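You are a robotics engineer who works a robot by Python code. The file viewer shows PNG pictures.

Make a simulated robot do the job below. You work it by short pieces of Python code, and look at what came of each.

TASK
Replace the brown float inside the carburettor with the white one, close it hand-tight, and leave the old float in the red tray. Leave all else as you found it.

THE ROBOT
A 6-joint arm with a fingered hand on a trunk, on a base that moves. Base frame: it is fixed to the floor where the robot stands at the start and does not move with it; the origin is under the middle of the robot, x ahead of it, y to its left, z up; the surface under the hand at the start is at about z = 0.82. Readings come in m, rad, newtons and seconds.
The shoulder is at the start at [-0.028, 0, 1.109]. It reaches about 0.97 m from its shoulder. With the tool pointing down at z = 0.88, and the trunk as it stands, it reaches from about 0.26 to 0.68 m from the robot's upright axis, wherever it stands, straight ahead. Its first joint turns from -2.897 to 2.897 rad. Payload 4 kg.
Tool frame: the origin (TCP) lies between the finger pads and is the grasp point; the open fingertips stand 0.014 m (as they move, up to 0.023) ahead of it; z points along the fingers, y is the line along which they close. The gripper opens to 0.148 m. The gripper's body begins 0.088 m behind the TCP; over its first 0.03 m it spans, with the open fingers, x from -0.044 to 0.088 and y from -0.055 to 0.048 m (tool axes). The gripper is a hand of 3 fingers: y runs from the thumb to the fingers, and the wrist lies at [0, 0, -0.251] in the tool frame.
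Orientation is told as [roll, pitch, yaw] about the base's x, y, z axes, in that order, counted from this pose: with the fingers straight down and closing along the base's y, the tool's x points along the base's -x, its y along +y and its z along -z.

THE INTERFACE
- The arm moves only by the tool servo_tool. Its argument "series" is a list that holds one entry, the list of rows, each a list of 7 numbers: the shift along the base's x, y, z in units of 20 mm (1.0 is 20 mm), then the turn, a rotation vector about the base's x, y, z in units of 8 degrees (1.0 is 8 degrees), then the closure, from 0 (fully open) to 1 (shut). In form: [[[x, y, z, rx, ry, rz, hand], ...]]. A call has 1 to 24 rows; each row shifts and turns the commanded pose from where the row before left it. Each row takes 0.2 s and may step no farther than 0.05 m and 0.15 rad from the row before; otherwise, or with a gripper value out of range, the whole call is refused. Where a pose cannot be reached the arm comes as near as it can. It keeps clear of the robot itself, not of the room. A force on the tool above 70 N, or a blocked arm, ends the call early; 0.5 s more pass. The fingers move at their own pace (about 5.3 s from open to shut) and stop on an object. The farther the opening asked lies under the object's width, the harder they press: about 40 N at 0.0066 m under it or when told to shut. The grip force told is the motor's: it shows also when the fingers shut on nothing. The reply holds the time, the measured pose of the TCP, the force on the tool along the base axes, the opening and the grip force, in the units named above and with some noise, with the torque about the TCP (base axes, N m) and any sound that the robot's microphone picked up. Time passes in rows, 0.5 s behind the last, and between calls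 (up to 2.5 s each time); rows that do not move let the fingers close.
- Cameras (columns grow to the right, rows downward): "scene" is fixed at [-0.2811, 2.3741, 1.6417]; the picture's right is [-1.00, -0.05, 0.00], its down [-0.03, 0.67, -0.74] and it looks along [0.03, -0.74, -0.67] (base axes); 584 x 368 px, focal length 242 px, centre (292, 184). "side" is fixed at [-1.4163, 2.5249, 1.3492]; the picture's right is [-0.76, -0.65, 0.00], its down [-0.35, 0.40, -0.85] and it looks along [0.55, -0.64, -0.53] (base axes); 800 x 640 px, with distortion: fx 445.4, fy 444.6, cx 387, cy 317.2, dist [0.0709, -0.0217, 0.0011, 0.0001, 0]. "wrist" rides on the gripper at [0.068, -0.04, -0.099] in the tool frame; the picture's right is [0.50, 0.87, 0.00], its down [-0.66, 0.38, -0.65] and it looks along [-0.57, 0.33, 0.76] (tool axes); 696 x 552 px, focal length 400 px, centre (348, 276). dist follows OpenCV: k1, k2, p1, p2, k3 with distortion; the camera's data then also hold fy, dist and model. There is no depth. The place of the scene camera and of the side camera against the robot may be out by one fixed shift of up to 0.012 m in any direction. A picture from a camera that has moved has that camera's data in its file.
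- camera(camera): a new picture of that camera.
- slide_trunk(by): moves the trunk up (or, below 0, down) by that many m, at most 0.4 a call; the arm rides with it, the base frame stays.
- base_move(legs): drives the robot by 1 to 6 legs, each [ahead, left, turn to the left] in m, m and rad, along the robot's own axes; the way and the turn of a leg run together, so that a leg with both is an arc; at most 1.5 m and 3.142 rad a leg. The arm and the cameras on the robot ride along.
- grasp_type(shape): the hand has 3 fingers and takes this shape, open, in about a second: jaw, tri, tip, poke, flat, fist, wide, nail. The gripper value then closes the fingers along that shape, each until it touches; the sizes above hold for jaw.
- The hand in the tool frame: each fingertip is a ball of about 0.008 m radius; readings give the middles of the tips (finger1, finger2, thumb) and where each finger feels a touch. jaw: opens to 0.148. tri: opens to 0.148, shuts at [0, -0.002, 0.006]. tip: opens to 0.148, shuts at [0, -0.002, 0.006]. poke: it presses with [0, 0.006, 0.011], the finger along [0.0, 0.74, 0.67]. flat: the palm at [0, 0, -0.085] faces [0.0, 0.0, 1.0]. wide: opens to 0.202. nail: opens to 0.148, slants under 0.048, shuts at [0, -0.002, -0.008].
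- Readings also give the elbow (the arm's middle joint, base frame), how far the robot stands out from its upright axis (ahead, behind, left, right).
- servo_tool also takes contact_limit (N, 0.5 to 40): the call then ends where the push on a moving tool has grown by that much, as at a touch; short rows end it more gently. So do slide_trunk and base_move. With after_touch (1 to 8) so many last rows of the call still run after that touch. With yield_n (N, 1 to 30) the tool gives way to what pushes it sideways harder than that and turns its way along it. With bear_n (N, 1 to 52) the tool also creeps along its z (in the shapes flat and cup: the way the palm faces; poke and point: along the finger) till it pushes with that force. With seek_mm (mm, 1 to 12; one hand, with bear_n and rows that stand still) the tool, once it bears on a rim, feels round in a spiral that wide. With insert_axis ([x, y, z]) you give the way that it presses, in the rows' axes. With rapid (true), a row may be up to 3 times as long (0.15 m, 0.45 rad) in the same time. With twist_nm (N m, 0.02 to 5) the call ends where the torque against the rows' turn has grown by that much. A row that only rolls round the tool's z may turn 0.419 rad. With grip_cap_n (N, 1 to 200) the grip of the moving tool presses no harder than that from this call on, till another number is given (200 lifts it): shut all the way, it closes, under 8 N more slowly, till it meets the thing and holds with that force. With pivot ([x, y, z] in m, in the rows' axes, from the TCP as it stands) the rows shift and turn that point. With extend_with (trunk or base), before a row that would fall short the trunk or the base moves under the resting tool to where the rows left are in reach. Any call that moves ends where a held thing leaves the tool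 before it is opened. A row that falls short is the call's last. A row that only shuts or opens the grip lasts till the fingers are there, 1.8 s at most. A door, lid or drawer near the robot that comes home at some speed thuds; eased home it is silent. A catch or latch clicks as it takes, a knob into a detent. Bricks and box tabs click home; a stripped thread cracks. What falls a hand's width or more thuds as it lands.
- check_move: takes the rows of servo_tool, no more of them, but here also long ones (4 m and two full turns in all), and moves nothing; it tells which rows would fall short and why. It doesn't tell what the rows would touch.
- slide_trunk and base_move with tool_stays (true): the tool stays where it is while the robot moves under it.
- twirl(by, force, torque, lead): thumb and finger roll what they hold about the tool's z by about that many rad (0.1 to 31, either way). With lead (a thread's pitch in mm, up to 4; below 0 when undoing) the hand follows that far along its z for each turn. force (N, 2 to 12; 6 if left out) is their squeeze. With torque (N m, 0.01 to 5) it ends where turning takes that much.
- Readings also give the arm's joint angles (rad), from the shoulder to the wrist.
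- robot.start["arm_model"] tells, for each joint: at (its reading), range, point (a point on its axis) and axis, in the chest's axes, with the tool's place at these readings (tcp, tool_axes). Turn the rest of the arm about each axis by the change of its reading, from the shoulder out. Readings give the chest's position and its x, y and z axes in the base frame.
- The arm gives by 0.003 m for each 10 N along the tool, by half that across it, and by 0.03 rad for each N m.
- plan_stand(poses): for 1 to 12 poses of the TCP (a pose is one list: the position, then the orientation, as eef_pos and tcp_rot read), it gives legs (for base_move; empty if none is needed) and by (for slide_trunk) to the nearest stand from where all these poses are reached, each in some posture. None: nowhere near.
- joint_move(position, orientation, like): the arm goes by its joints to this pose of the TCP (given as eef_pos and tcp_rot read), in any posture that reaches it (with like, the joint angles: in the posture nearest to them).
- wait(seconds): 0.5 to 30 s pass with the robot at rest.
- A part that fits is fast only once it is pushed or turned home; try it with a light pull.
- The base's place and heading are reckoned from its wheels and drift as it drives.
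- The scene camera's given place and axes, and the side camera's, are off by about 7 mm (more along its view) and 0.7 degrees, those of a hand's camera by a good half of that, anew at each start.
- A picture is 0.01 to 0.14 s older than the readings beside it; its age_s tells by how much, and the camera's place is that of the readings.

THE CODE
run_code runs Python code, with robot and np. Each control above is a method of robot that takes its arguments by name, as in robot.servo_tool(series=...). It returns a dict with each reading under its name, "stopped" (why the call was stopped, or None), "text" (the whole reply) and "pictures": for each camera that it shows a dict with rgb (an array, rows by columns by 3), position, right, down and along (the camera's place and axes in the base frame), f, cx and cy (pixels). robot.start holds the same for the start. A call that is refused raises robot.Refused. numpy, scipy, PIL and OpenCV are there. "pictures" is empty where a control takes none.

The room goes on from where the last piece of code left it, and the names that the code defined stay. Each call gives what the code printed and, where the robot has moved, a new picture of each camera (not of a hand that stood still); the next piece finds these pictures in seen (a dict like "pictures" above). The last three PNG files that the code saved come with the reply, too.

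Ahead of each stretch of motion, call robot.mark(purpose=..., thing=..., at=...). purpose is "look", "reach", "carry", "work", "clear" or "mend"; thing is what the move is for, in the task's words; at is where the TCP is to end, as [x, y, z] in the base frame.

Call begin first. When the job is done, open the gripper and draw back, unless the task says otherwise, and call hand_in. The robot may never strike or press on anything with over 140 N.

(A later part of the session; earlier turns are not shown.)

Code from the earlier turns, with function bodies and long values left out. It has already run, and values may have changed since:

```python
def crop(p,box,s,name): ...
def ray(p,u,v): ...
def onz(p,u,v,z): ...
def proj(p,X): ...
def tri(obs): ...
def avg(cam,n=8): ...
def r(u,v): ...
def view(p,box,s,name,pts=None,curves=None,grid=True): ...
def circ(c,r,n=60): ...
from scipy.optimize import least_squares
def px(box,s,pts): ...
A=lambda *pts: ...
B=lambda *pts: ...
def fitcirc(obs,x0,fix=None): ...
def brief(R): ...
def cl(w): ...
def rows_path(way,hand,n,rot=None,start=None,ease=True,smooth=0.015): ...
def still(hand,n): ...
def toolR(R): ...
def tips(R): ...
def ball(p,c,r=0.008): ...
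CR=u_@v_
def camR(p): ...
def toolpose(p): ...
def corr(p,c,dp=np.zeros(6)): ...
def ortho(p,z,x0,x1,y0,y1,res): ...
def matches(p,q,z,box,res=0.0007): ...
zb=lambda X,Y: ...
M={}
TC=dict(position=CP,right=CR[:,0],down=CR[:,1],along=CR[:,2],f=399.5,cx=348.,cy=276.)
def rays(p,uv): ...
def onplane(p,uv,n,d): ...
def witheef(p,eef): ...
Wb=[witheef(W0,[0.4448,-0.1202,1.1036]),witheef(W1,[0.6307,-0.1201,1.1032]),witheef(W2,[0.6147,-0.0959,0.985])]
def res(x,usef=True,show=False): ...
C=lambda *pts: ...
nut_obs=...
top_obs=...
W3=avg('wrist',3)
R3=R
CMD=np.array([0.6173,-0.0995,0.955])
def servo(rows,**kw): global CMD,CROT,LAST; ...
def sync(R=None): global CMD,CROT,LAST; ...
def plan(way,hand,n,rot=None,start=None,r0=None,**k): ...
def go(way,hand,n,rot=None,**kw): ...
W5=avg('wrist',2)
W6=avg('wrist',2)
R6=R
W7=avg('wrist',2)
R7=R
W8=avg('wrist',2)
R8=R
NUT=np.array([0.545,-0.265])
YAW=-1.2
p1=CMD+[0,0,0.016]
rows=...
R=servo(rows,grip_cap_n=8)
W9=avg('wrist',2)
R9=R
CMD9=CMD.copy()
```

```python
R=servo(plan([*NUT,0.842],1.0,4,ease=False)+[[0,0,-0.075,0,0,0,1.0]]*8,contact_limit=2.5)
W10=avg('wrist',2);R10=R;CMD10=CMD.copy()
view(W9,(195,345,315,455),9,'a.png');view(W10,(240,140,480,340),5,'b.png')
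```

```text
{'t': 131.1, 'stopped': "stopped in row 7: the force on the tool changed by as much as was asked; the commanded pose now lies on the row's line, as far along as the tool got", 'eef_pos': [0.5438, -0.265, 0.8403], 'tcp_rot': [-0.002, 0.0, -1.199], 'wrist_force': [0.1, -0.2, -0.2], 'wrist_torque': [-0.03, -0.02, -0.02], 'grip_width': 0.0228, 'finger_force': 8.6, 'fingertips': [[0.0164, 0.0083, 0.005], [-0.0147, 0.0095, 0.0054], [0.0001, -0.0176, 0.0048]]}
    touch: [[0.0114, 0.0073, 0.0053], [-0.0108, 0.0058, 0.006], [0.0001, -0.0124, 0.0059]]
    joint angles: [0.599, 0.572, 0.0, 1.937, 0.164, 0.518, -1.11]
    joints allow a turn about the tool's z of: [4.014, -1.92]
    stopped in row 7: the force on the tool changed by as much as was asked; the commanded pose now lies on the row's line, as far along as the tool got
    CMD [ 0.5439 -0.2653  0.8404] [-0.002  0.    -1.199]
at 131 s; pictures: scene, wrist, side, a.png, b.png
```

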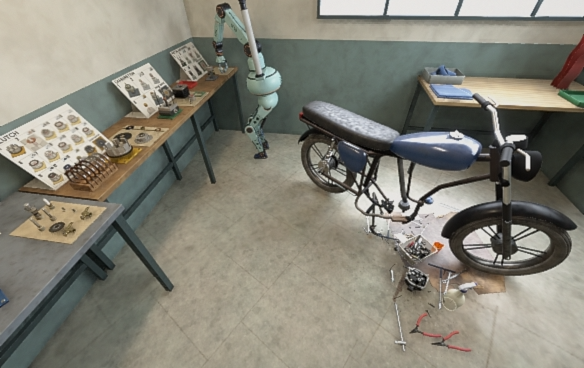

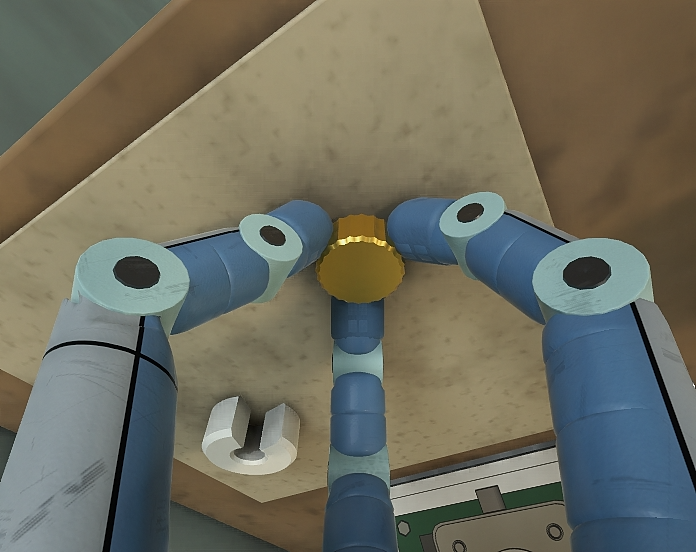

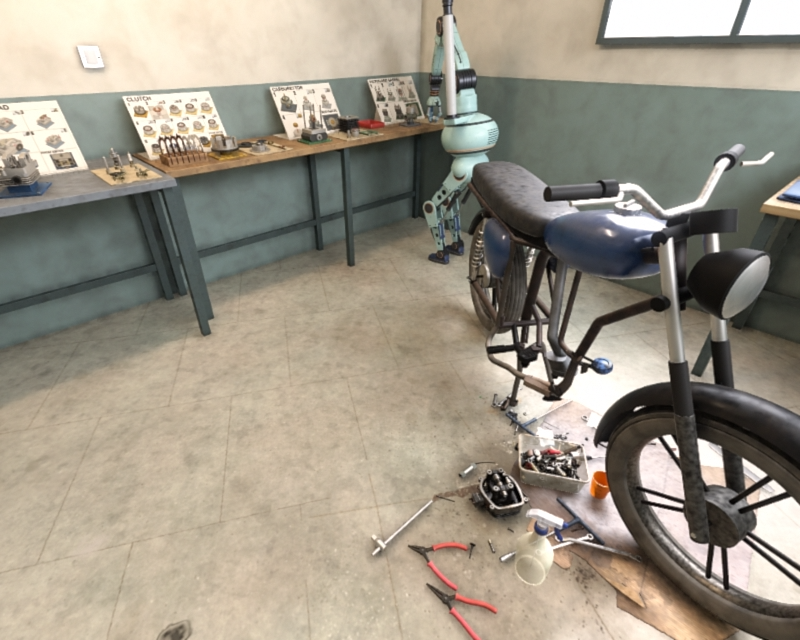

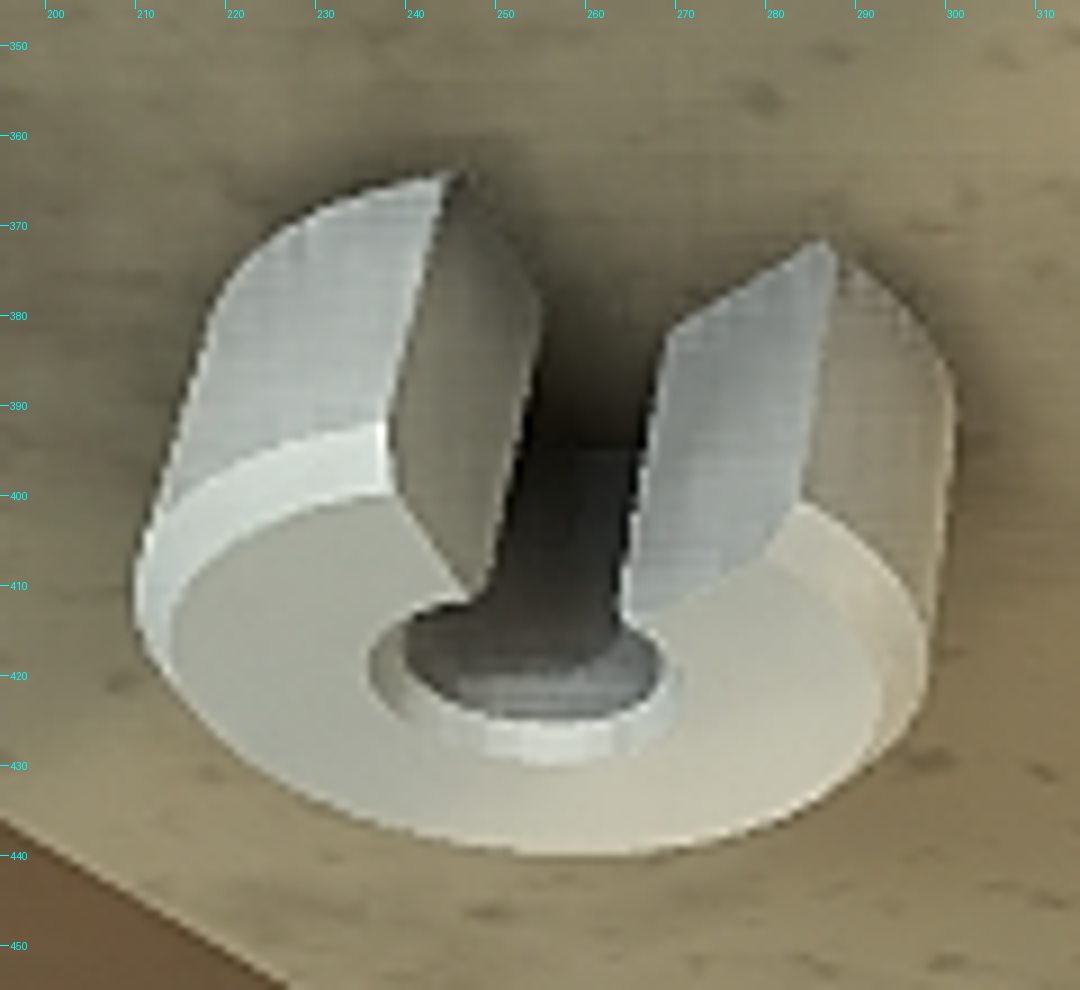

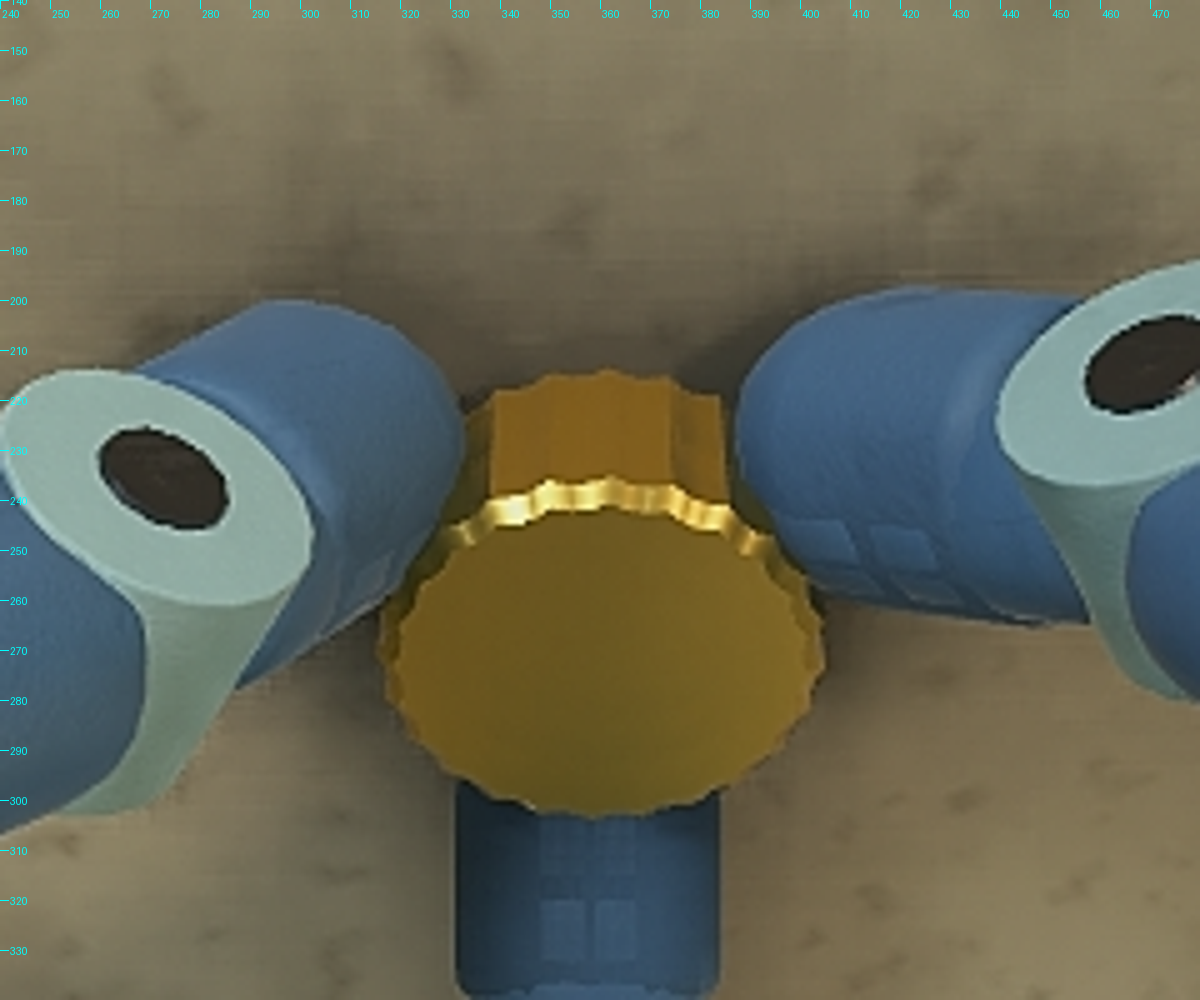

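```python
D=lambda *pts:px((240,80),5,pts)
Wc=Wb+[witheef(W3,R3['eef_pos']),witheef(W5,[0.6175,-0.1012,0.9502]),witheef(W6,R6['eef_pos']),witheef(W7,R7['eef_pos']),witheef(W8,R8['eef_pos'])]
obs={'nut':{0:nut_obs[0],1:nut_obs[1],2:nut_obs[2],3:D((331,850),(545,1017),(757,840),(545,688),(390,965),(700,960)),4:D((364,915),(580,1079),(799,905),(580,748),(420,1020),(745,1020))},
 'top':{0:top_obs[0],1:top_obs[1],2:top_obs[2],3:D((545,354),(300,437),(760,410),(890,545),(400,378)),4:D((590,408),(300,515),(780,458),(915,565),(430,438)),5:D((580,419),(300,520),(780,467),(890,552)),6:D((600,403),(300,520),(400,450),(800,452),(920,552)),7:D((600,348),(300,480),(400,400),(800,397),(940,545))},
 'sh':{3:D((545,269),(300,337),(760,318),(900,435)),4:D((590,319),(300,408),(800,366),(960,505)),5:D((580,331),(300,418),(800,380),(950,505)),6:D((600,319),(300,418),(800,362),(960,500)),7:D((600,267),(300,372),(800,312),(960,452)),2:C((600,121),(430,190),(760,178),(345,360),(855,360)),1:B((408,520),(705,198),(971,490),(670,806),(880,265)),0:A((191,820),(390,684),(596,850),(270,712),(520,732))},
 'gas':{0:A((225,690),(400,575),(520,600),(600,690),(280,610)),1:B((405,440),(680,146),(500,222),(850,205),(430,330)),2:C((600,46),(377,222),(833,235)),3:D((545,121),(167,412),(921,415),(300,208),(800,215)),4:D((578,162),(192,462),(961,452),(300,270),(850,265)),5:D((575,173),(189,482),(954,460)),6:D((585,167),(203,480),(955,445)),7:D((590,127),(216,430),(953,412))}}
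names=list(obs)
def res2(x,show=False):
    c=x[:7];dps=x[7:55].reshape(8,6);zt=x[55];nb=np.array([x[56],x[57],1]);db=x[58];ax=x[59:61];zr=x[61:69].reshape(4,2)
    V=[corr(p,c,d) for p,d in zip(Wc,dps)];o=[]
    for (i,j,k),m in M.items():
        n,d=(np.array([0,0,1.]),zt) if k=='t' else (nb,db)
        o.append(((proj(V[j],onplane(V[i],m[:,:2],n,d))-m[:,2:])/0.4).ravel())
    e=np.concatenate(o);e=np.sign(e)*np.sqrt(2*np.log1p(e*e/2))
    s=[]
    for nm,(z,r_) in zip(names,zr):
        for i,uv in obs[nm].items(): s+=list((np.linalg.norm(onplane(V[i],uv,np.array([0,0,1.]),z)[:,:2]-ax,axis=1)-r_)/0.0004)
    pri=np.r_[c[:3]/0.004,c[3:6]/0.012,c[6]/0.01,dps[0]/[.003,.003,.0007,.002,.002,.005],(dps[1:]/[.0007,.0007,.0007,.002,.002,.002]).ravel()]
    T=corr(TC,c);nn=CR[:,0];s2=[]
    for uv,dist in(((357.2,350),.145),((357.3,385),.14),((358.4,490),.125),((356.4,400),.18),((356.8,435),.17),((358.3,510),.145),((358.5,225),.12)):
        s2.append((T['position']+rays(T,[uv])[0]*dist)@nn/0.0003)
    # in picture 5 the axis is the tool's, bowl top 0.015 ahead
    Xc=camR(V[4]).T@(np.r_[ax,zr[1,0]]-V[4]['position']);Xt=T['position']+camR(T)@Xc
    s2+=list((Xt-[0.0001,-0.0003,0.015])/[.0003,.0003,.0007])
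    if show: print(np.median(abs(e)),np.std(s),np.round(s2,1))
    return np.r_[e,pri,s,s2]
x0=np.r_[np.zeros(55),0.82,-1.72,0.2,-0.48,0.618,-0.1015,.948,.013,.935,.026,.93,.03,.903,.031]
s=least_squares(res2,x0,x_scale=0.01);res2(s.x,True);print(s.x[:7]);print(s.x[7:55].reshape(8,6));print(s.x[55:61],s.x[61:].reshape(4,2))
XC=s.x;CAL=s.x[:7];Vc=[corr(p,CAL,d) for p,d in zip(Wc,XC[7:55].reshape(8,6))]
def cam(W,R,cmd=None):
    t,Rt=toolpose(W);e=(t+np.array(R['eef_pos']))/2
    if cmd is not None: e=(e+cmd)/2
    q=dict(W);q['position']=W['position']+e-t;return corr(q,CAL)
V9=cam(W9,R9,CMD9);V10=cam(W10,R10)
m=matches(V9,V10,0.825,(0.47,0.7,-0.45,-0.2),0.0004);print(len(m))
def f(x):
    q=dict(V10);q['position']=V10['position']+[x[1],x[2],0]
    return (proj(q,onplane(V9,m[:,:2],np.array([0,0,1.]),x[0]))-m[:,2:]).ravel()
print(least_squares(f,[.825,0,0],loss='soft_l1',x_scale=.01).x,V9['position']-V10['position'])
print('mat corner',tri([(Vc[0],151,224),(Vc[1],195,71.5),(Vc[2],99,125),(Vc[3],77,142)]))
```

```text
0.28666596507761555 0.6596202484834639 [ 0.2 -0.2 -0.7  0.4  0.2  0.   0.6 -0.6 -0.3 -0.2]
[-0.0022 -0.0013  0.0043 -0.001  -0.0073  0.0024 -0.001 ]
[[ 0.0043  0.0008  0.0001 -0.0005 -0.     -0.0015]
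 [-0.0001  0.      0.      0.0009 -0.0007  0.0003]
 [ 0.0003 -0.0008  0.0003 -0.0003 -0.0007 -0.0006]
 [ 0.0003  0.0006 -0.      0.0005  0.0002  0.0002]
 [ 0.     -0.0001 -0.0001 -0.0002  0.0003 -0.    ]
 [-0.0002 -0.0004 -0.0003 -0.0006  0.0003 -0.0002]
 [ 0.0001  0.0002 -0.      0.0001 -0.0001 -0.    ]
 [-0.0006  0.0004 -0.      0.0003  0.0007  0.0005]]
[ 0.82   -1.717   0.2042 -0.4754  0.6175 -0.1017] [[0.9501 0.0131]
 [0.9348 0.0261]
 [0.9304 0.0297]
 [0.9041 0.0302]]
69
[ 0.8282  0.0008 -0.0012] [0.001  0.0008 0.0187]
mat corner (array([ 0.7108, -0.2311,  0.8223]), [array([-0.8,  0.1]), array([0.5, 0.2]), array([-0.1, -0.2]), array([ 1. , -0.1])])
at 131 s; pictures: none, as the robot has not moved
```

```python
AX=np.array([0.6175,-0.1017]);NUT=CMD[:2].copy()
robot.mark(purpose="clear",thing="carburettor's brass nut",at=[*NUT,0.87])
rows=[[0,0,-0.05,0,0,0,1.0]]+still(cl(0.036),2)
rows+=plan([*NUT,0.872],cl(0.045),3,start=CMD+[0,0,-0.001],ease=False)
R=servo(rows)
W11=avg('wrist',2);R11=R;V11=cam(W11,R,CMD)
robot.mark(purpose="reach",thing="carburettor's bowl",at=[*AX,0.925])
rows=plan([[*NUT,0.975],[*AX,0.99],[*AX,0.965]],cl(0.078),16,rot=[0,0,YAW],smooth=0.06)
R=servo(rows)
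W12=avg('wrist',2);R12=R;V12=cam(W12,R,CMD)
view(V11,(180,100,480,440),3.5,'a.png',curves=[circ([*NUT,.839],.013)])
view(V12,(240,60,480,320),5,'b.png',curves=[circ([*AX,.9348],.0261),circ([*AX,.9041],.0302)])
```

```text
{'t': 133.2, 'stopped': None, 'eef_pos': [0.5439, -0.2649, 0.8707], 'tcp_rot': [-0.002, 0.0, -1.199], 'wrist_force': [-1.2, 0.5, -0.2], 'wrist_torque': [-0.02, 0.01, 0.0], 'grip_width': 0.0465, 'finger_force': 0.0, 'fingertips': [[0.0264, 0.0151, 0.0052], [-0.025, 0.0143, 0.0059], [0.0002, -0.03, 0.0055]]}
    joint angles: [0.604, 0.503, 0.0, 1.941, 0.148, 0.583, -1.096]
    joints allow a turn about the tool's z of: [4.014, -1.92]
    CMD [ 0.5439 -0.2653  0.872 ] [-0.002  0.    -1.199]
{'t': 136.8, 'stopped': None, 'eef_pos': [0.6182, -0.1008, 0.9641], 'tcp_rot': [-0.002, 0.0, -1.199], 'wrist_force': [-0.2, -0.2, -0.2], 'wrist_torque': [0.0, 0.03, 0.04], 'grip_width': 0.078, 'finger_force': 0.1, 'fingertips': [[0.0399, 0.0229, 0.006], [-0.0393, 0.0228, 0.0055], [0.0001, -0.047, 0.006]]}
    joint angles: [0.222, 0.314, 0.0, 1.885, 0.042, 0.801, -0.623]
    joints allow a turn about the tool's z of: [3.491, -2.269]
    CMD [ 0.6175 -0.1017  0.965 ] [ 0.   0.  -1.2]
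at 137 s; pictures: scene, wrist, side, a.png, b.png
```

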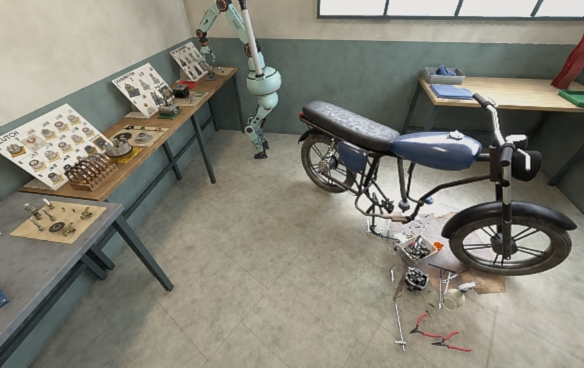

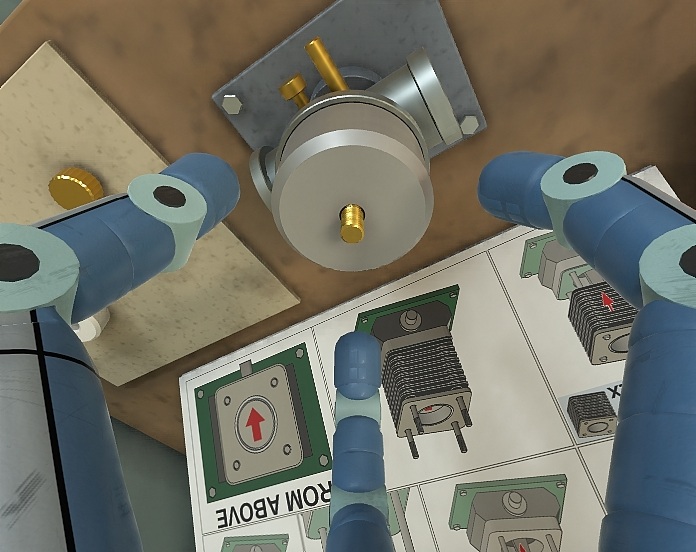

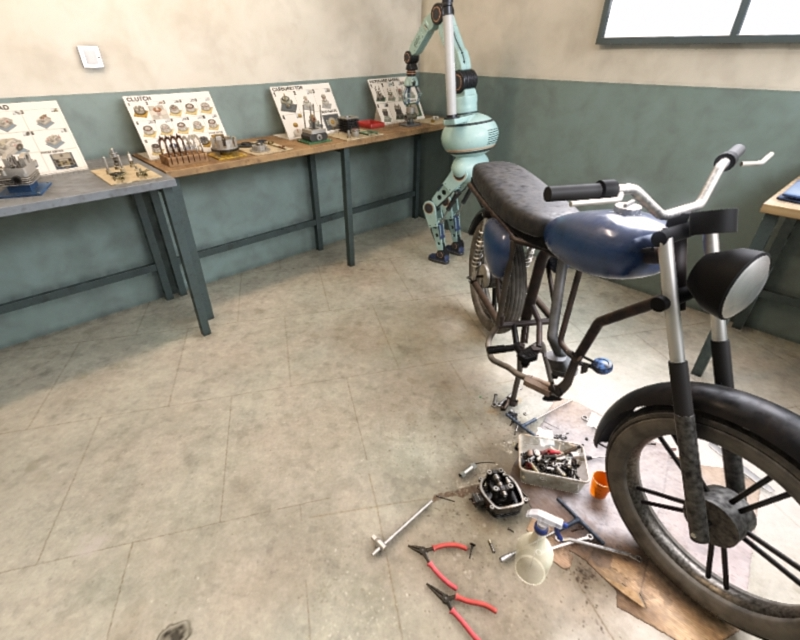

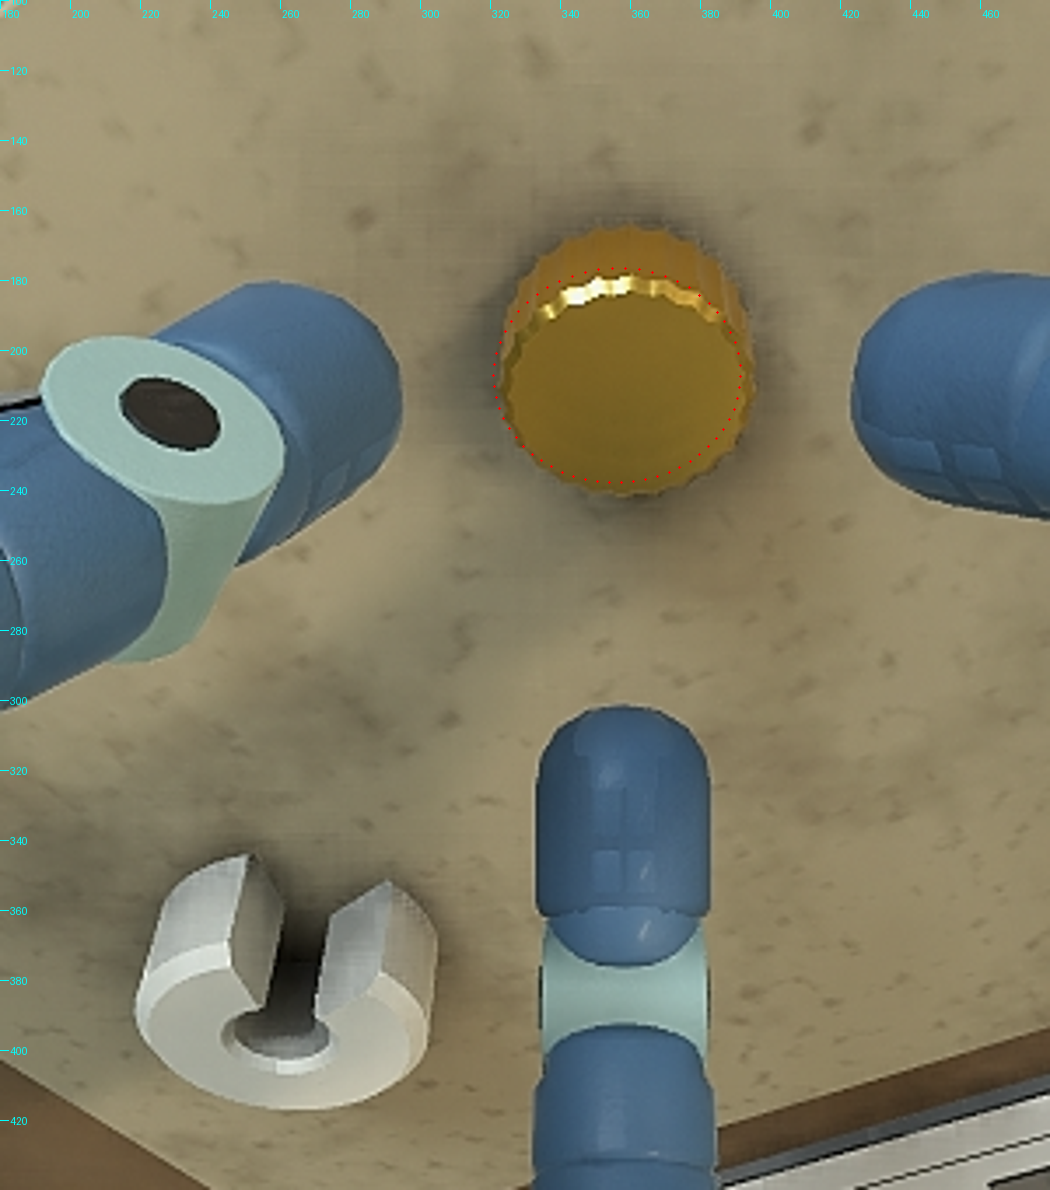

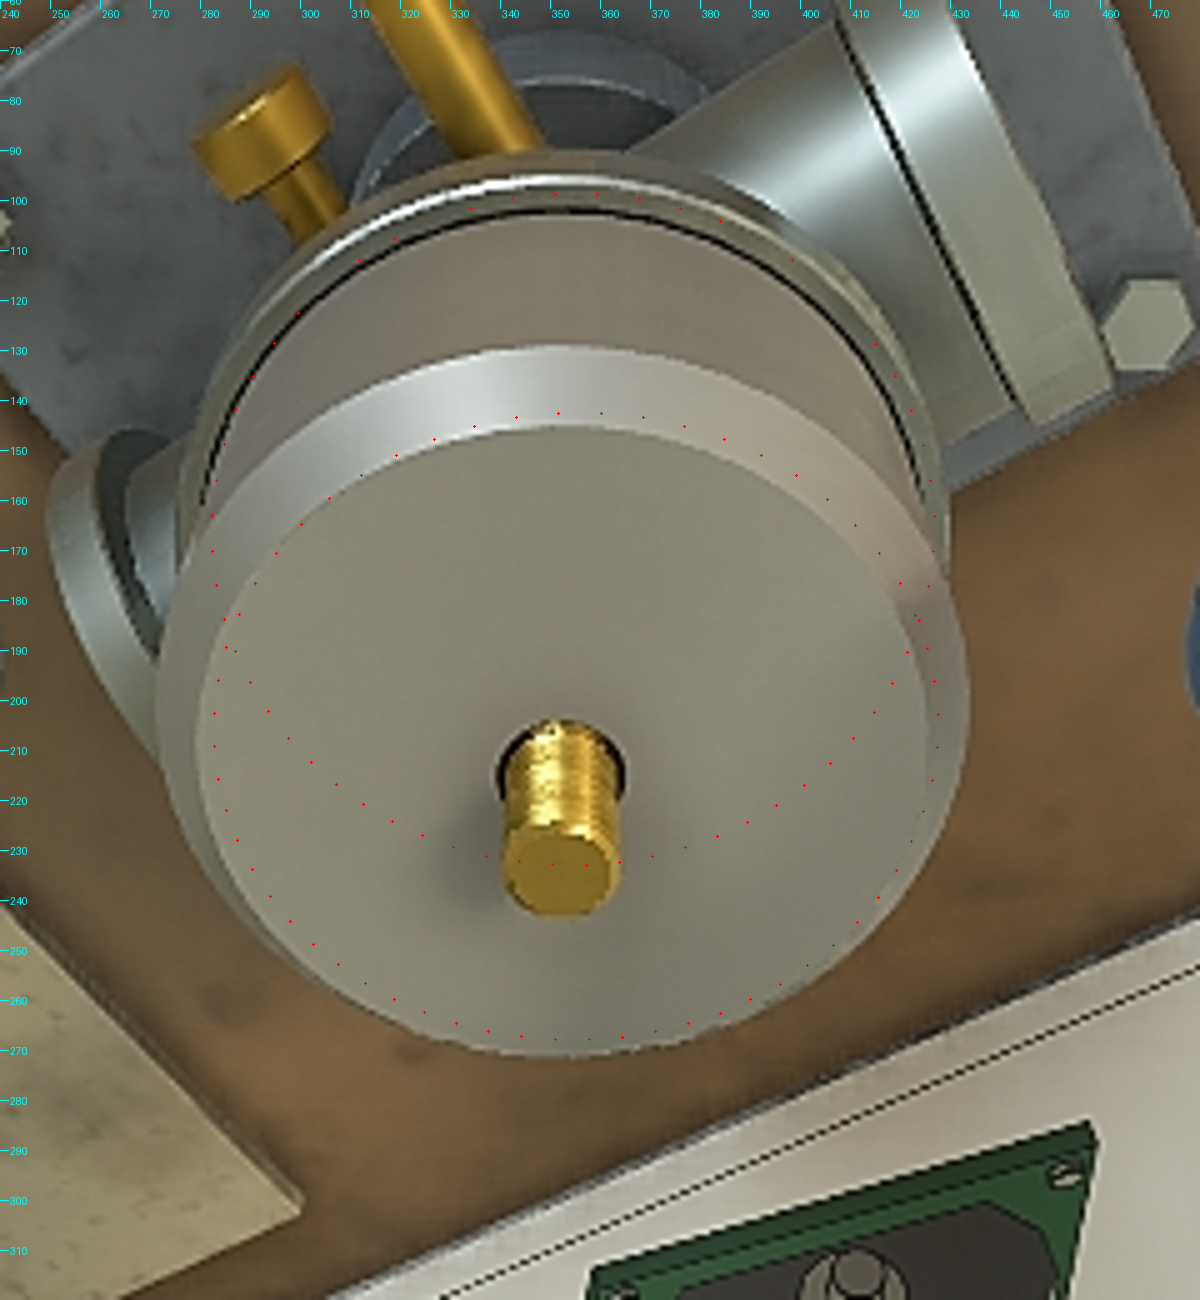

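```python
def rel(W):
    t,Rt=toolpose(W);q=dict(W);q['position']=W['position']-t;return corr(q,CAL)
E=lambda *pts:px((240,60),5,pts)
top12=E((199,735),(565,425),(926,735),(565,1057),(300,523),(830,520),(300,955),(830,955))
c,sd=fitcirc([(rel(W12),top12)],[0,0,-.03,.0261],{3:.0261});print(c,sd)
for z in(.008,.009,.010,.011):print(z,onz(rel(W12),*E((561,875))[0],c[2]+z))
print('hole',fitcirc([(rel(W12),E((496,775),(562,718),(627,775),(515,737),(610,737)))],[0,0,-.03,.0045],{2:c[2]}))
tgt=np.r_[CMD[:2]+c[:2],CMD[2]+c[2]-0.009];print(tgt)
R=servo(plan([[*tgt[:2],0.95],tgt],cl(0.074),6),contact_limit=6)
if not R['stopped']:
    R=servo(still(1.0,3),grip_cap_n=15)
W13=avg('wrist',2);R13=R;CMD13=CMD.copy()
```

```text
[-0.0008 -0.0012 -0.028   0.0261] 0.00015348463247056687
0.008 [ 0.0014 -0.0032 -0.02  ]
0.009 [ 0.0008 -0.0028 -0.019 ]
0.01 [ 0.0003 -0.0024 -0.018 ]
0.011 [-0.0003 -0.0019 -0.017 ]
hole (array([-0.001 , -0.0013, -0.028 ,  0.0047]), np.float64(4.3520191415150925e-05))
[ 0.6167 -0.1029  0.928 ]
{'t': 138.9, 'stopped': None, 'eef_pos': [0.6171, -0.1015, 0.9264], 'tcp_rot': [-0.002, 0.0, -1.199], 'wrist_force': [0.0, 0.3, 0.1], 'wrist_torque': [0.0, 0.01, 0.05], 'grip_width': 0.0728, 'finger_force': 0.1, 'fingertips': [[0.0381, 0.0226, 0.0059], [-0.0387, 0.0212, 0.0059], [-0.0003, -0.0447, 0.006]]}
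    joint angles: [0.223, 0.377, 0.0, 1.915, 0.047, 0.71, -0.63]
    joints allow a turn about the tool's z of: [3.665, -2.269]
    CMD [ 0.6167 -0.1029  0.928 ] [ 0.   0.  -1.2]
{'t': 140.4, 'stopped': None, 'eef_pos': [0.6172, -0.1019, 0.9261], 'tcp_rot': [-0.002, 0.0, -1.199], 'wrist_force': [0.2, -0.7, 0.0], 'wrist_torque': [0.01, -0.04, -0.01], 'grip_width': 0.0535, 'finger_force': 14.9, 'fingertips': [[0.029, 0.018, 0.0065], [-0.0309, 0.017, 0.0065], [0.0004, -0.0356, 0.0056]]}
    mean force: [0.25, -0.1, 0.18]
    touch: [[0.0242, 0.0143, 0.0065], [-0.0255, 0.0146, 0.0061], [-0.0004, -0.0305, 0.0057]]
    joint angles: [0.223, 0.377, 0.0, 1.915, 0.047, 0.71, -0.632]
    joints allow a turn about the tool's z of: [3.665, -2.269]
    CMD [ 0.6167 -0.1029  0.928 ] [ 0.   0.  -1.2]
at 140 s; pictures: scene, wrist, side
```

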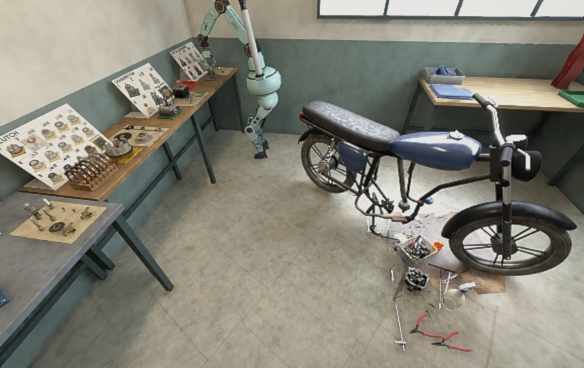

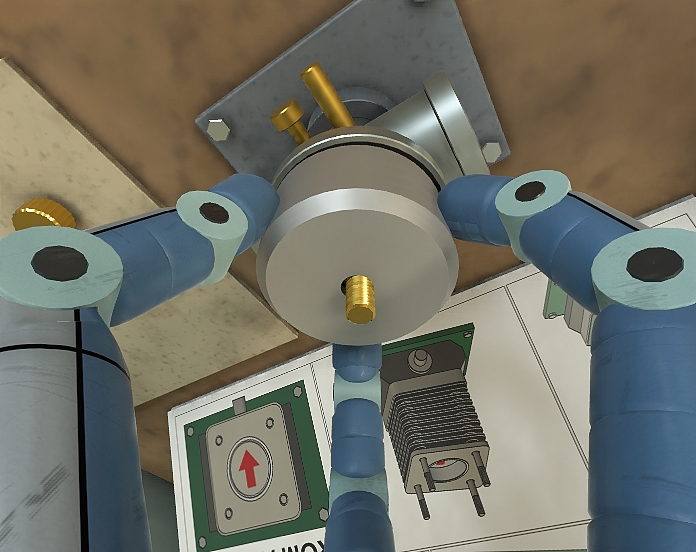

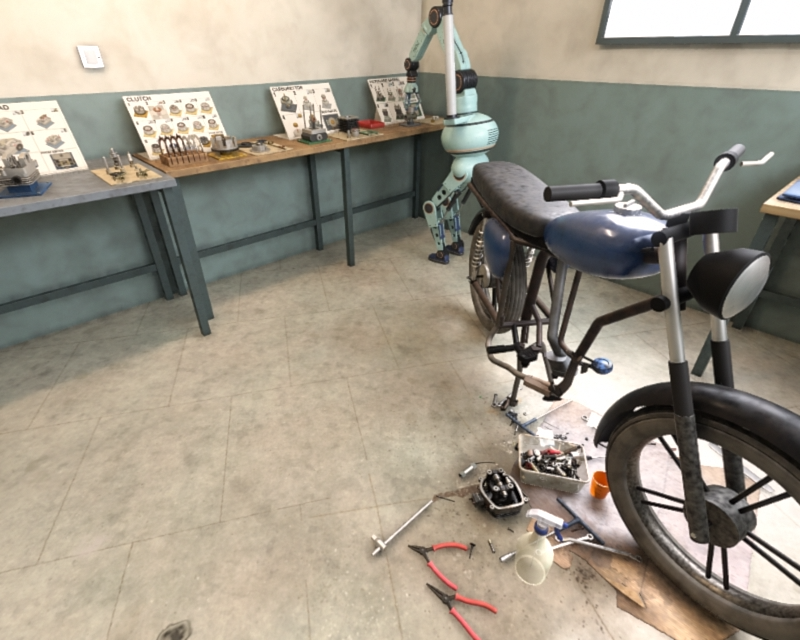

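```python
CMD=np.array([0.6171,-0.1019,0.9264]);CMD13=CMD.copy();print(toolpose(W13)[0])
BOWL=np.array([0.635,-0.272])
robot.mark(purpose="carry",thing="carburettor's bowl",at=[*BOWL,0.846])
R=servo(plan(CMD+[0,0,0.058],1.0,10),contact_limit=10)
W14=avg('wrist',2);R14=R;CMD14=CMD.copy()
view(W13,(230,100,490,360),4.5,'a.png');view(W14,(230,20,490,360),4,'b.png')
```

```text
[ 0.6171 -0.1019  0.9264]
{'t': 143.3, 'stopped': None, 'eef_pos': [0.6165, -0.1016, 0.9853], 'tcp_rot': [-0.002, 0.0, -1.199], 'wrist_force': [-0.1, 0.5, -0.7], 'wrist_torque': [-0.01, 0.0, 0.01], 'grip_width': 0.054, 'finger_force': 15.0, 'fingertips': [[0.0301, 0.0171, 0.0062], [-0.0294, 0.0177, 0.0049], [0.0004, -0.0356, 0.0056]]}
    touch: [[0.0266, 0.014, 0.0056], [-0.0247, 0.0145, 0.0047], [0.0011, -0.0295, 0.0058]]
    joint angles: [0.227, 0.276, 0.0, 1.871, 0.042, 0.853, -0.625]
    joints allow a turn about the tool's z of: [3.491, -2.269]
    CMD [ 0.6171 -0.1019  0.9844] [ 0.   0.  -1.2]
at 143 s; pictures: scene, wrist, side, a.png, b.png
```

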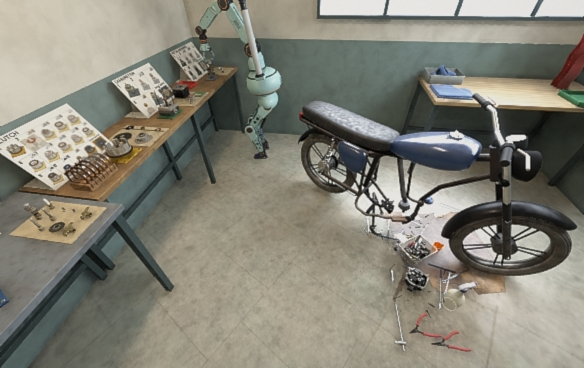

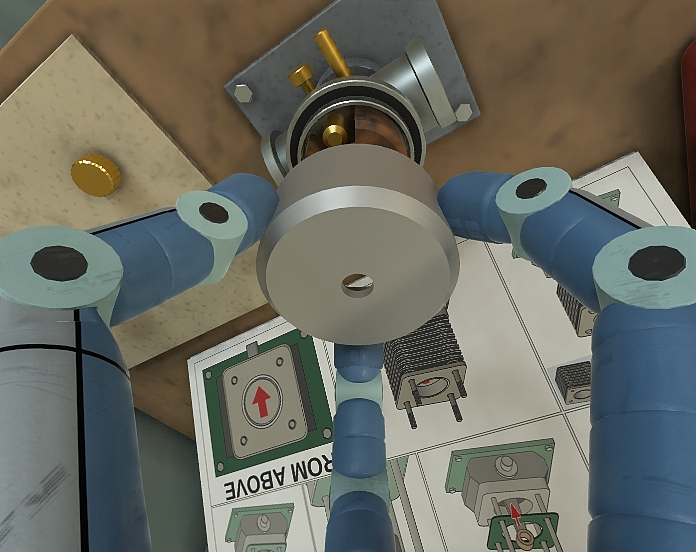

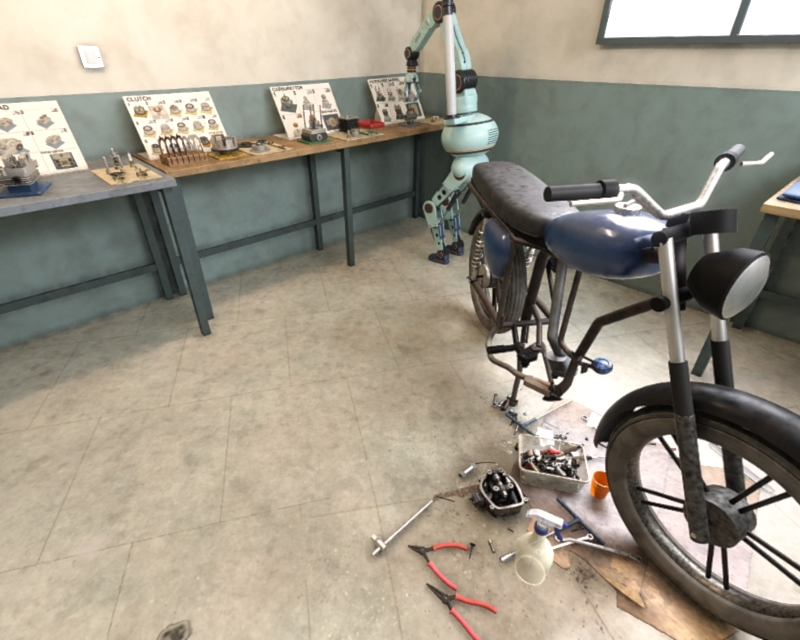

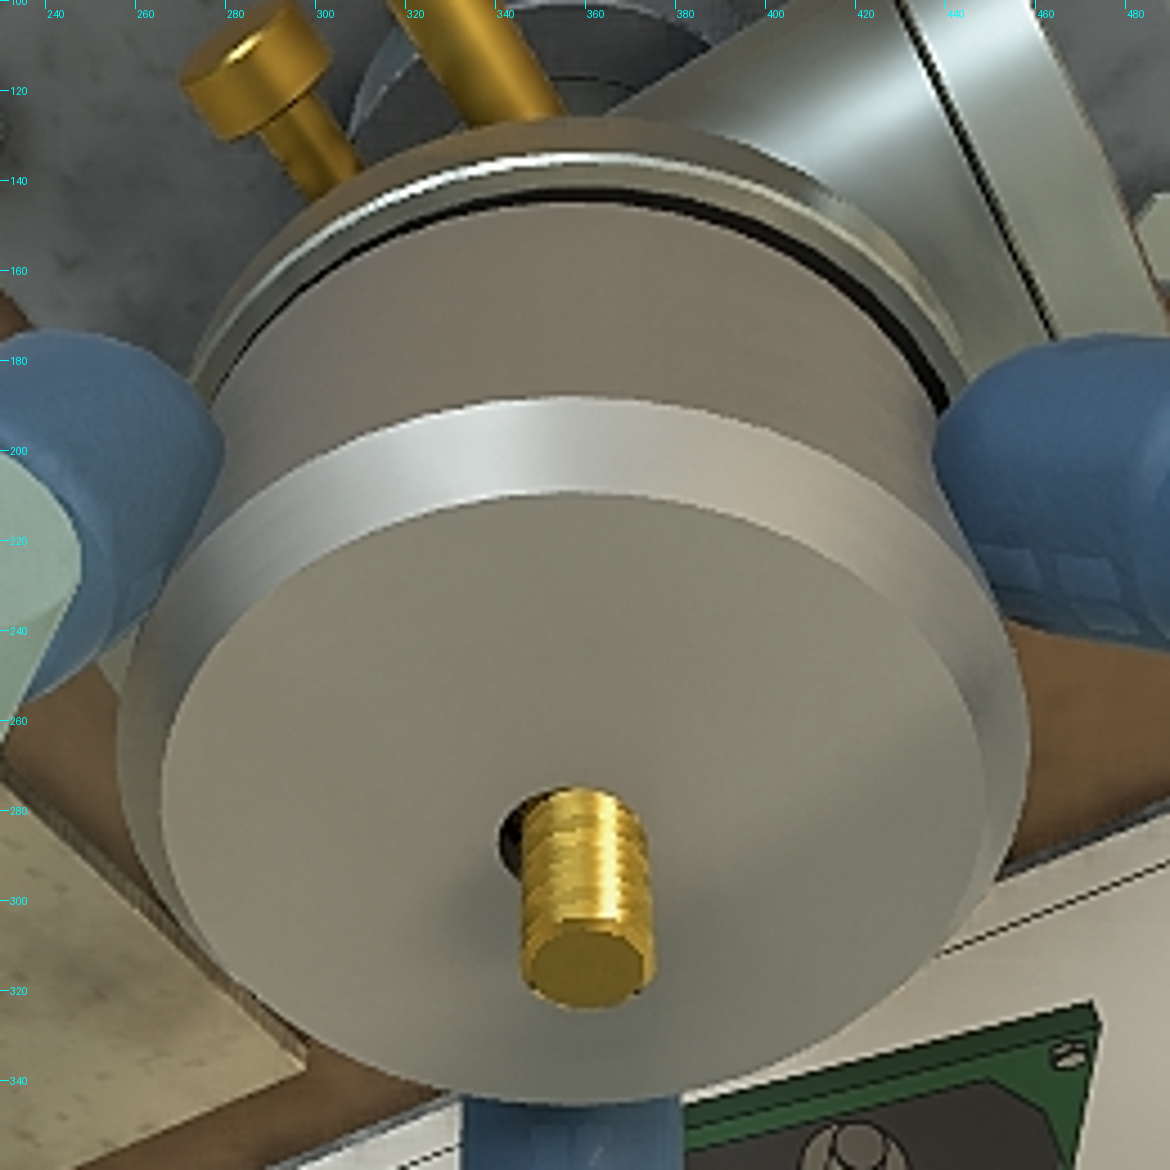

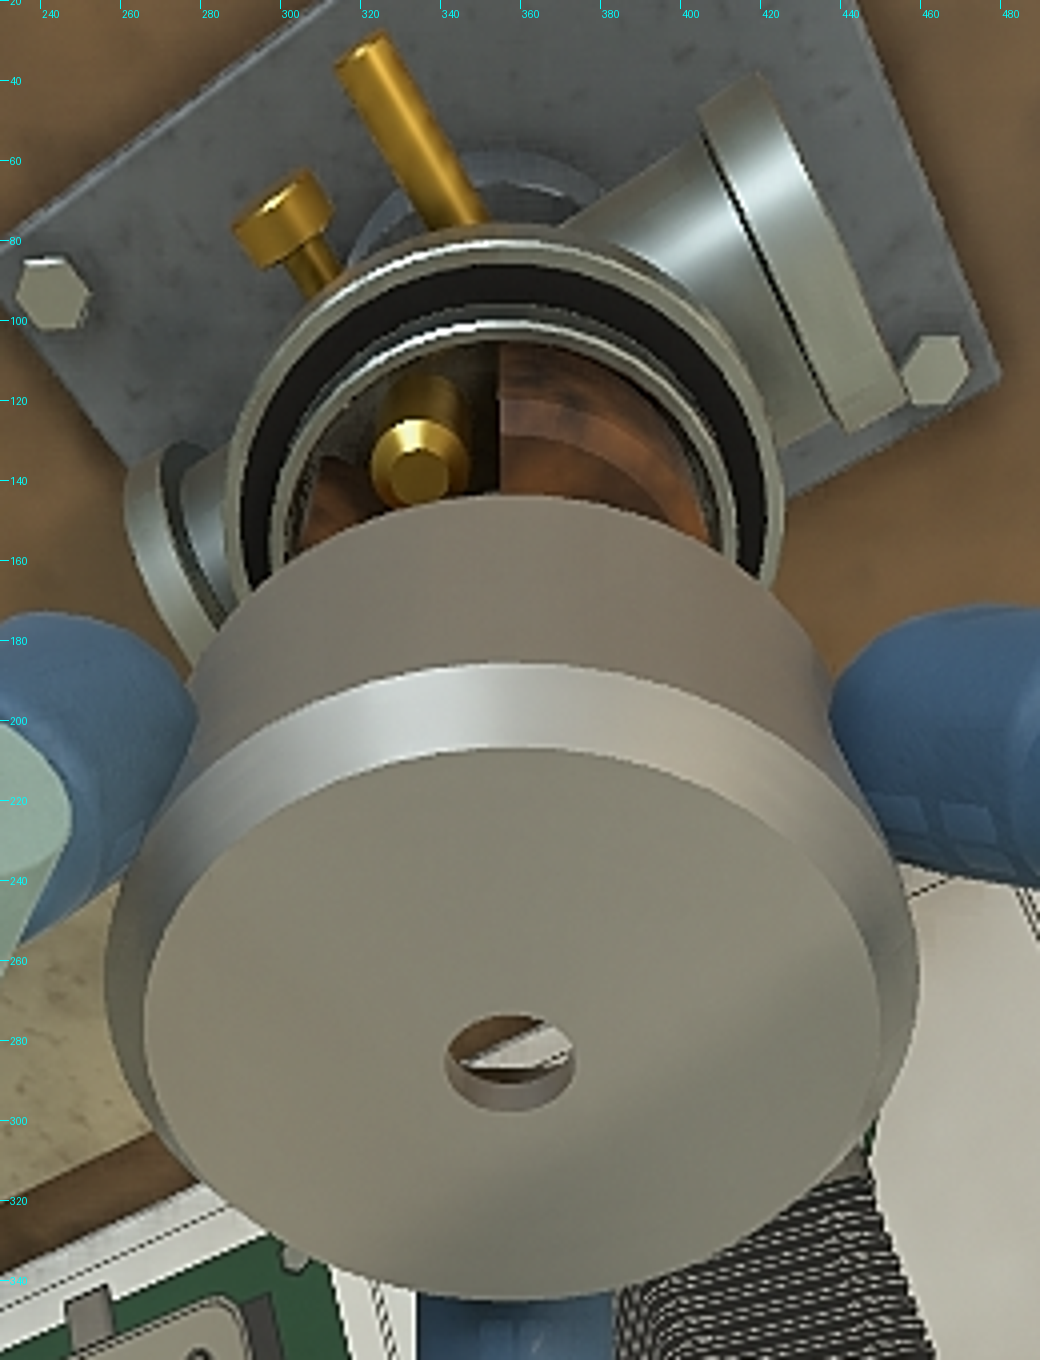

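```python
R=servo(plan([[*BOWL,0.984],[*BOWL,0.858]],1.0,14,smooth=0.08))
W15=avg('wrist',2);R15=R;V15=cam(W15,R,CMD)
R=servo([[0,0,-0.2,0,0,0,1.0]]*2+[[0,0,-0.075,0,0,0,1.0]]*7,contact_limit=3)
W16=avg('wrist',2);R16=R
```

```text
{'t': 146.5, 'stopped': None, 'eef_pos': [0.6347, -0.2722, 0.8589], 'tcp_rot': [-0.002, 0.0, -1.199], 'wrist_force': [0.0, 0.1, -1.1], 'wrist_torque': [0.0, 0.01, -0.01], 'grip_width': 0.0544, 'finger_force': 14.9, 'fingertips': [[0.0301, 0.0171, 0.0062], [-0.0303, 0.0166, 0.0051], [0.0004, -0.0356, 0.0056]]}
    touch: [[0.0262, 0.0137, 0.0067], [-0.0256, 0.015, 0.0047], [0.0012, -0.0292, 0.0062]]
    joint angles: [0.52, 0.667, 0.0, 1.627, 0.108, 0.726, -0.97]
    joints allow a turn about the tool's z of: [3.84, -1.92]
    CMD [ 0.635 -0.272  0.858] [ 0.   0.  -1.2]
{'t': 148.4, 'stopped': "stopped in row 7: the force on the tool changed by as much as was asked; the commanded pose now lies on the row's line, as far along as the tool got", 'eef_pos': [0.6345, -0.2735, 0.8476], 'tcp_rot': [-0.002, 0.0, -1.199], 'wrist_force': [-0.6, -0.1, 0.2], 'wrist_torque': [0.01, 0.04, 0.0], 'grip_width': 0.0543, 'finger_force': 15.0, 'fingertips': [[0.0301, 0.0171, 0.0062], [-0.0303, 0.0166, 0.0051], [-0.0001, -0.0346, 0.0048]]}
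    touch: [[0.0265, 0.0144, 0.0063], [-0.024, 0.0147, 0.0049], [0.0001, -0.0301, 0.0044]]
    joint angles: [0.518, 0.691, 0.0, 1.623, 0.11, 0.705, -0.97]
    joints allow a turn about the tool's z of: [3.84, -1.92]
    stopped in row 7: the force on the tool changed by as much as was asked; the commanded pose now lies on the row's line, as far along as the tool got
    CMD [ 0.6341 -0.2728  0.8471] [-0.002  0.    -1.199]
at 148 s; pictures: scene, wrist, side
```

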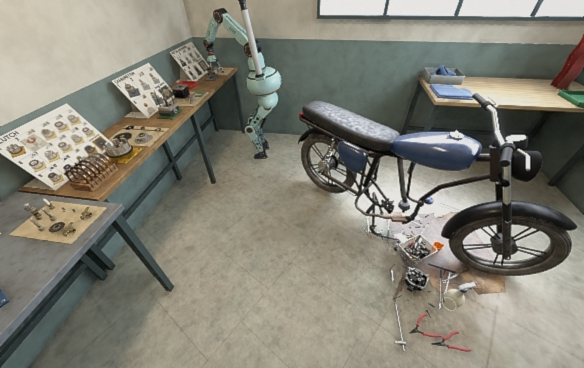

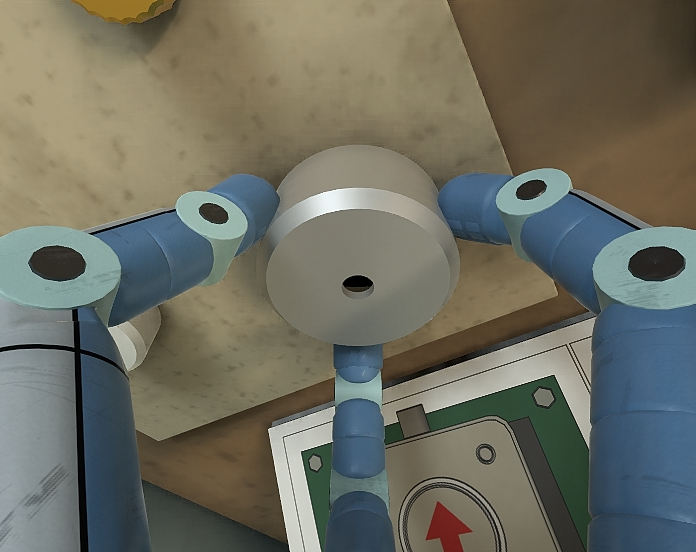

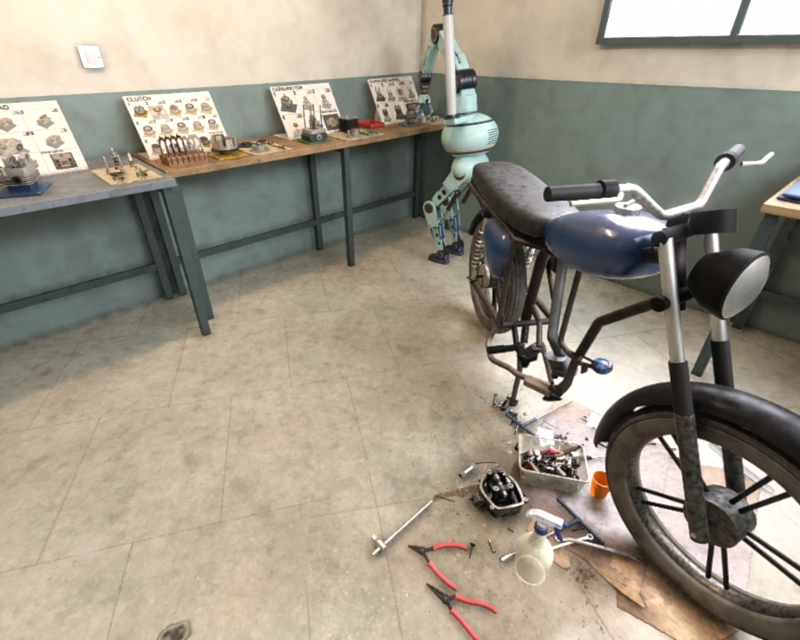

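```python
BOWL=CMD[:2].copy();ZB=CMD[2]
V14=cam(W14,R14,CMD14)
for z in(.915,.92,.925):
    d=onz(V14,335,139,z)[:2]-AX;print(z,d,np.linalg.norm(d),np.degrees(np.arctan2(d[1],d[0])))
YF=np.radians(173.5-210)
robot.mark(purpose="clear",thing="carburettor's bowl",at=[*BOWL,0.885])
R=servo(still(cl(0.074),2)+plan([*BOWL,0.885],cl(0.074),3,ease=False))
W17=avg('wrist',2);R17=R;V17=cam(W17,R,CMD)
robot.mark(purpose="reach",thing="brown float",at=[*AX,0.925])
R=servo(plan([[*BOWL,0.985],[*AX,0.985],[*AX,0.965]],cl(0.064),15,rot=[0,0,YF],smooth=0.06))
W18=avg('wrist',3);R18=R;V18=cam(W18,R,CMD);CMD18=CMD.copy()
view(V18,(250,70,470,280),6,'a.png')
```

```text
0.915 [-0.0149  0.0002] 0.014858114765921693 179.33783430130177
0.92 [-0.0163  0.0016] 0.016372475916509126 174.4418806089236
0.925 [-0.0177  0.003 ] 0.017985808468482578 170.39888878616165
{'t': 150.5, 'stopped': None, 'eef_pos': [0.6345, -0.272, 0.8844], 'tcp_rot': [-0.002, 0.0, -1.199], 'wrist_force': [-0.3, -0.2, -0.5], 'wrist_torque': [0.03, -0.03, 0.0], 'grip_width': 0.0742, 'finger_force': 0.0, 'fingertips': [[0.0389, 0.0234, 0.0056], [-0.0384, 0.0216, 0.0065], [0.0002, -0.0448, 0.006]]}
    joint angles: [0.522, 0.621, 0.0, 1.623, 0.101, 0.773, -0.965]
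    joints allow a turn about the tool's z of: [3.84, -1.92]
    CMD [ 0.6341 -0.2728  0.885 ] [-0.002  0.    -1.199]
{'t': 153.9, 'stopped': None, 'eef_pos': [0.6194, -0.1024, 0.9646], 'tcp_rot': [0.002, -0.002, -0.633], 'wrist_force': [-0.2, 0.8, 0.2], 'wrist_torque': [0.02, -0.03, -0.01], 'grip_width': 0.0638, 'finger_force': 0.1, 'fingertips': [[0.0353, 0.0194, 0.0054], [-0.0338, 0.0206, 0.0053], [-0.0001, -0.0399, 0.0061]]}
    joint angles: [0.227, 0.311, 0.0, 1.888, 0.051, 0.798, -1.197]
    joints allow a turn about the tool's z of: [4.189, -1.745]
    CMD [ 0.6175 -0.1017  0.965 ] [ 0.     0.    -0.637]
at 154 s; pictures: scene, wrist, side, a.png
```

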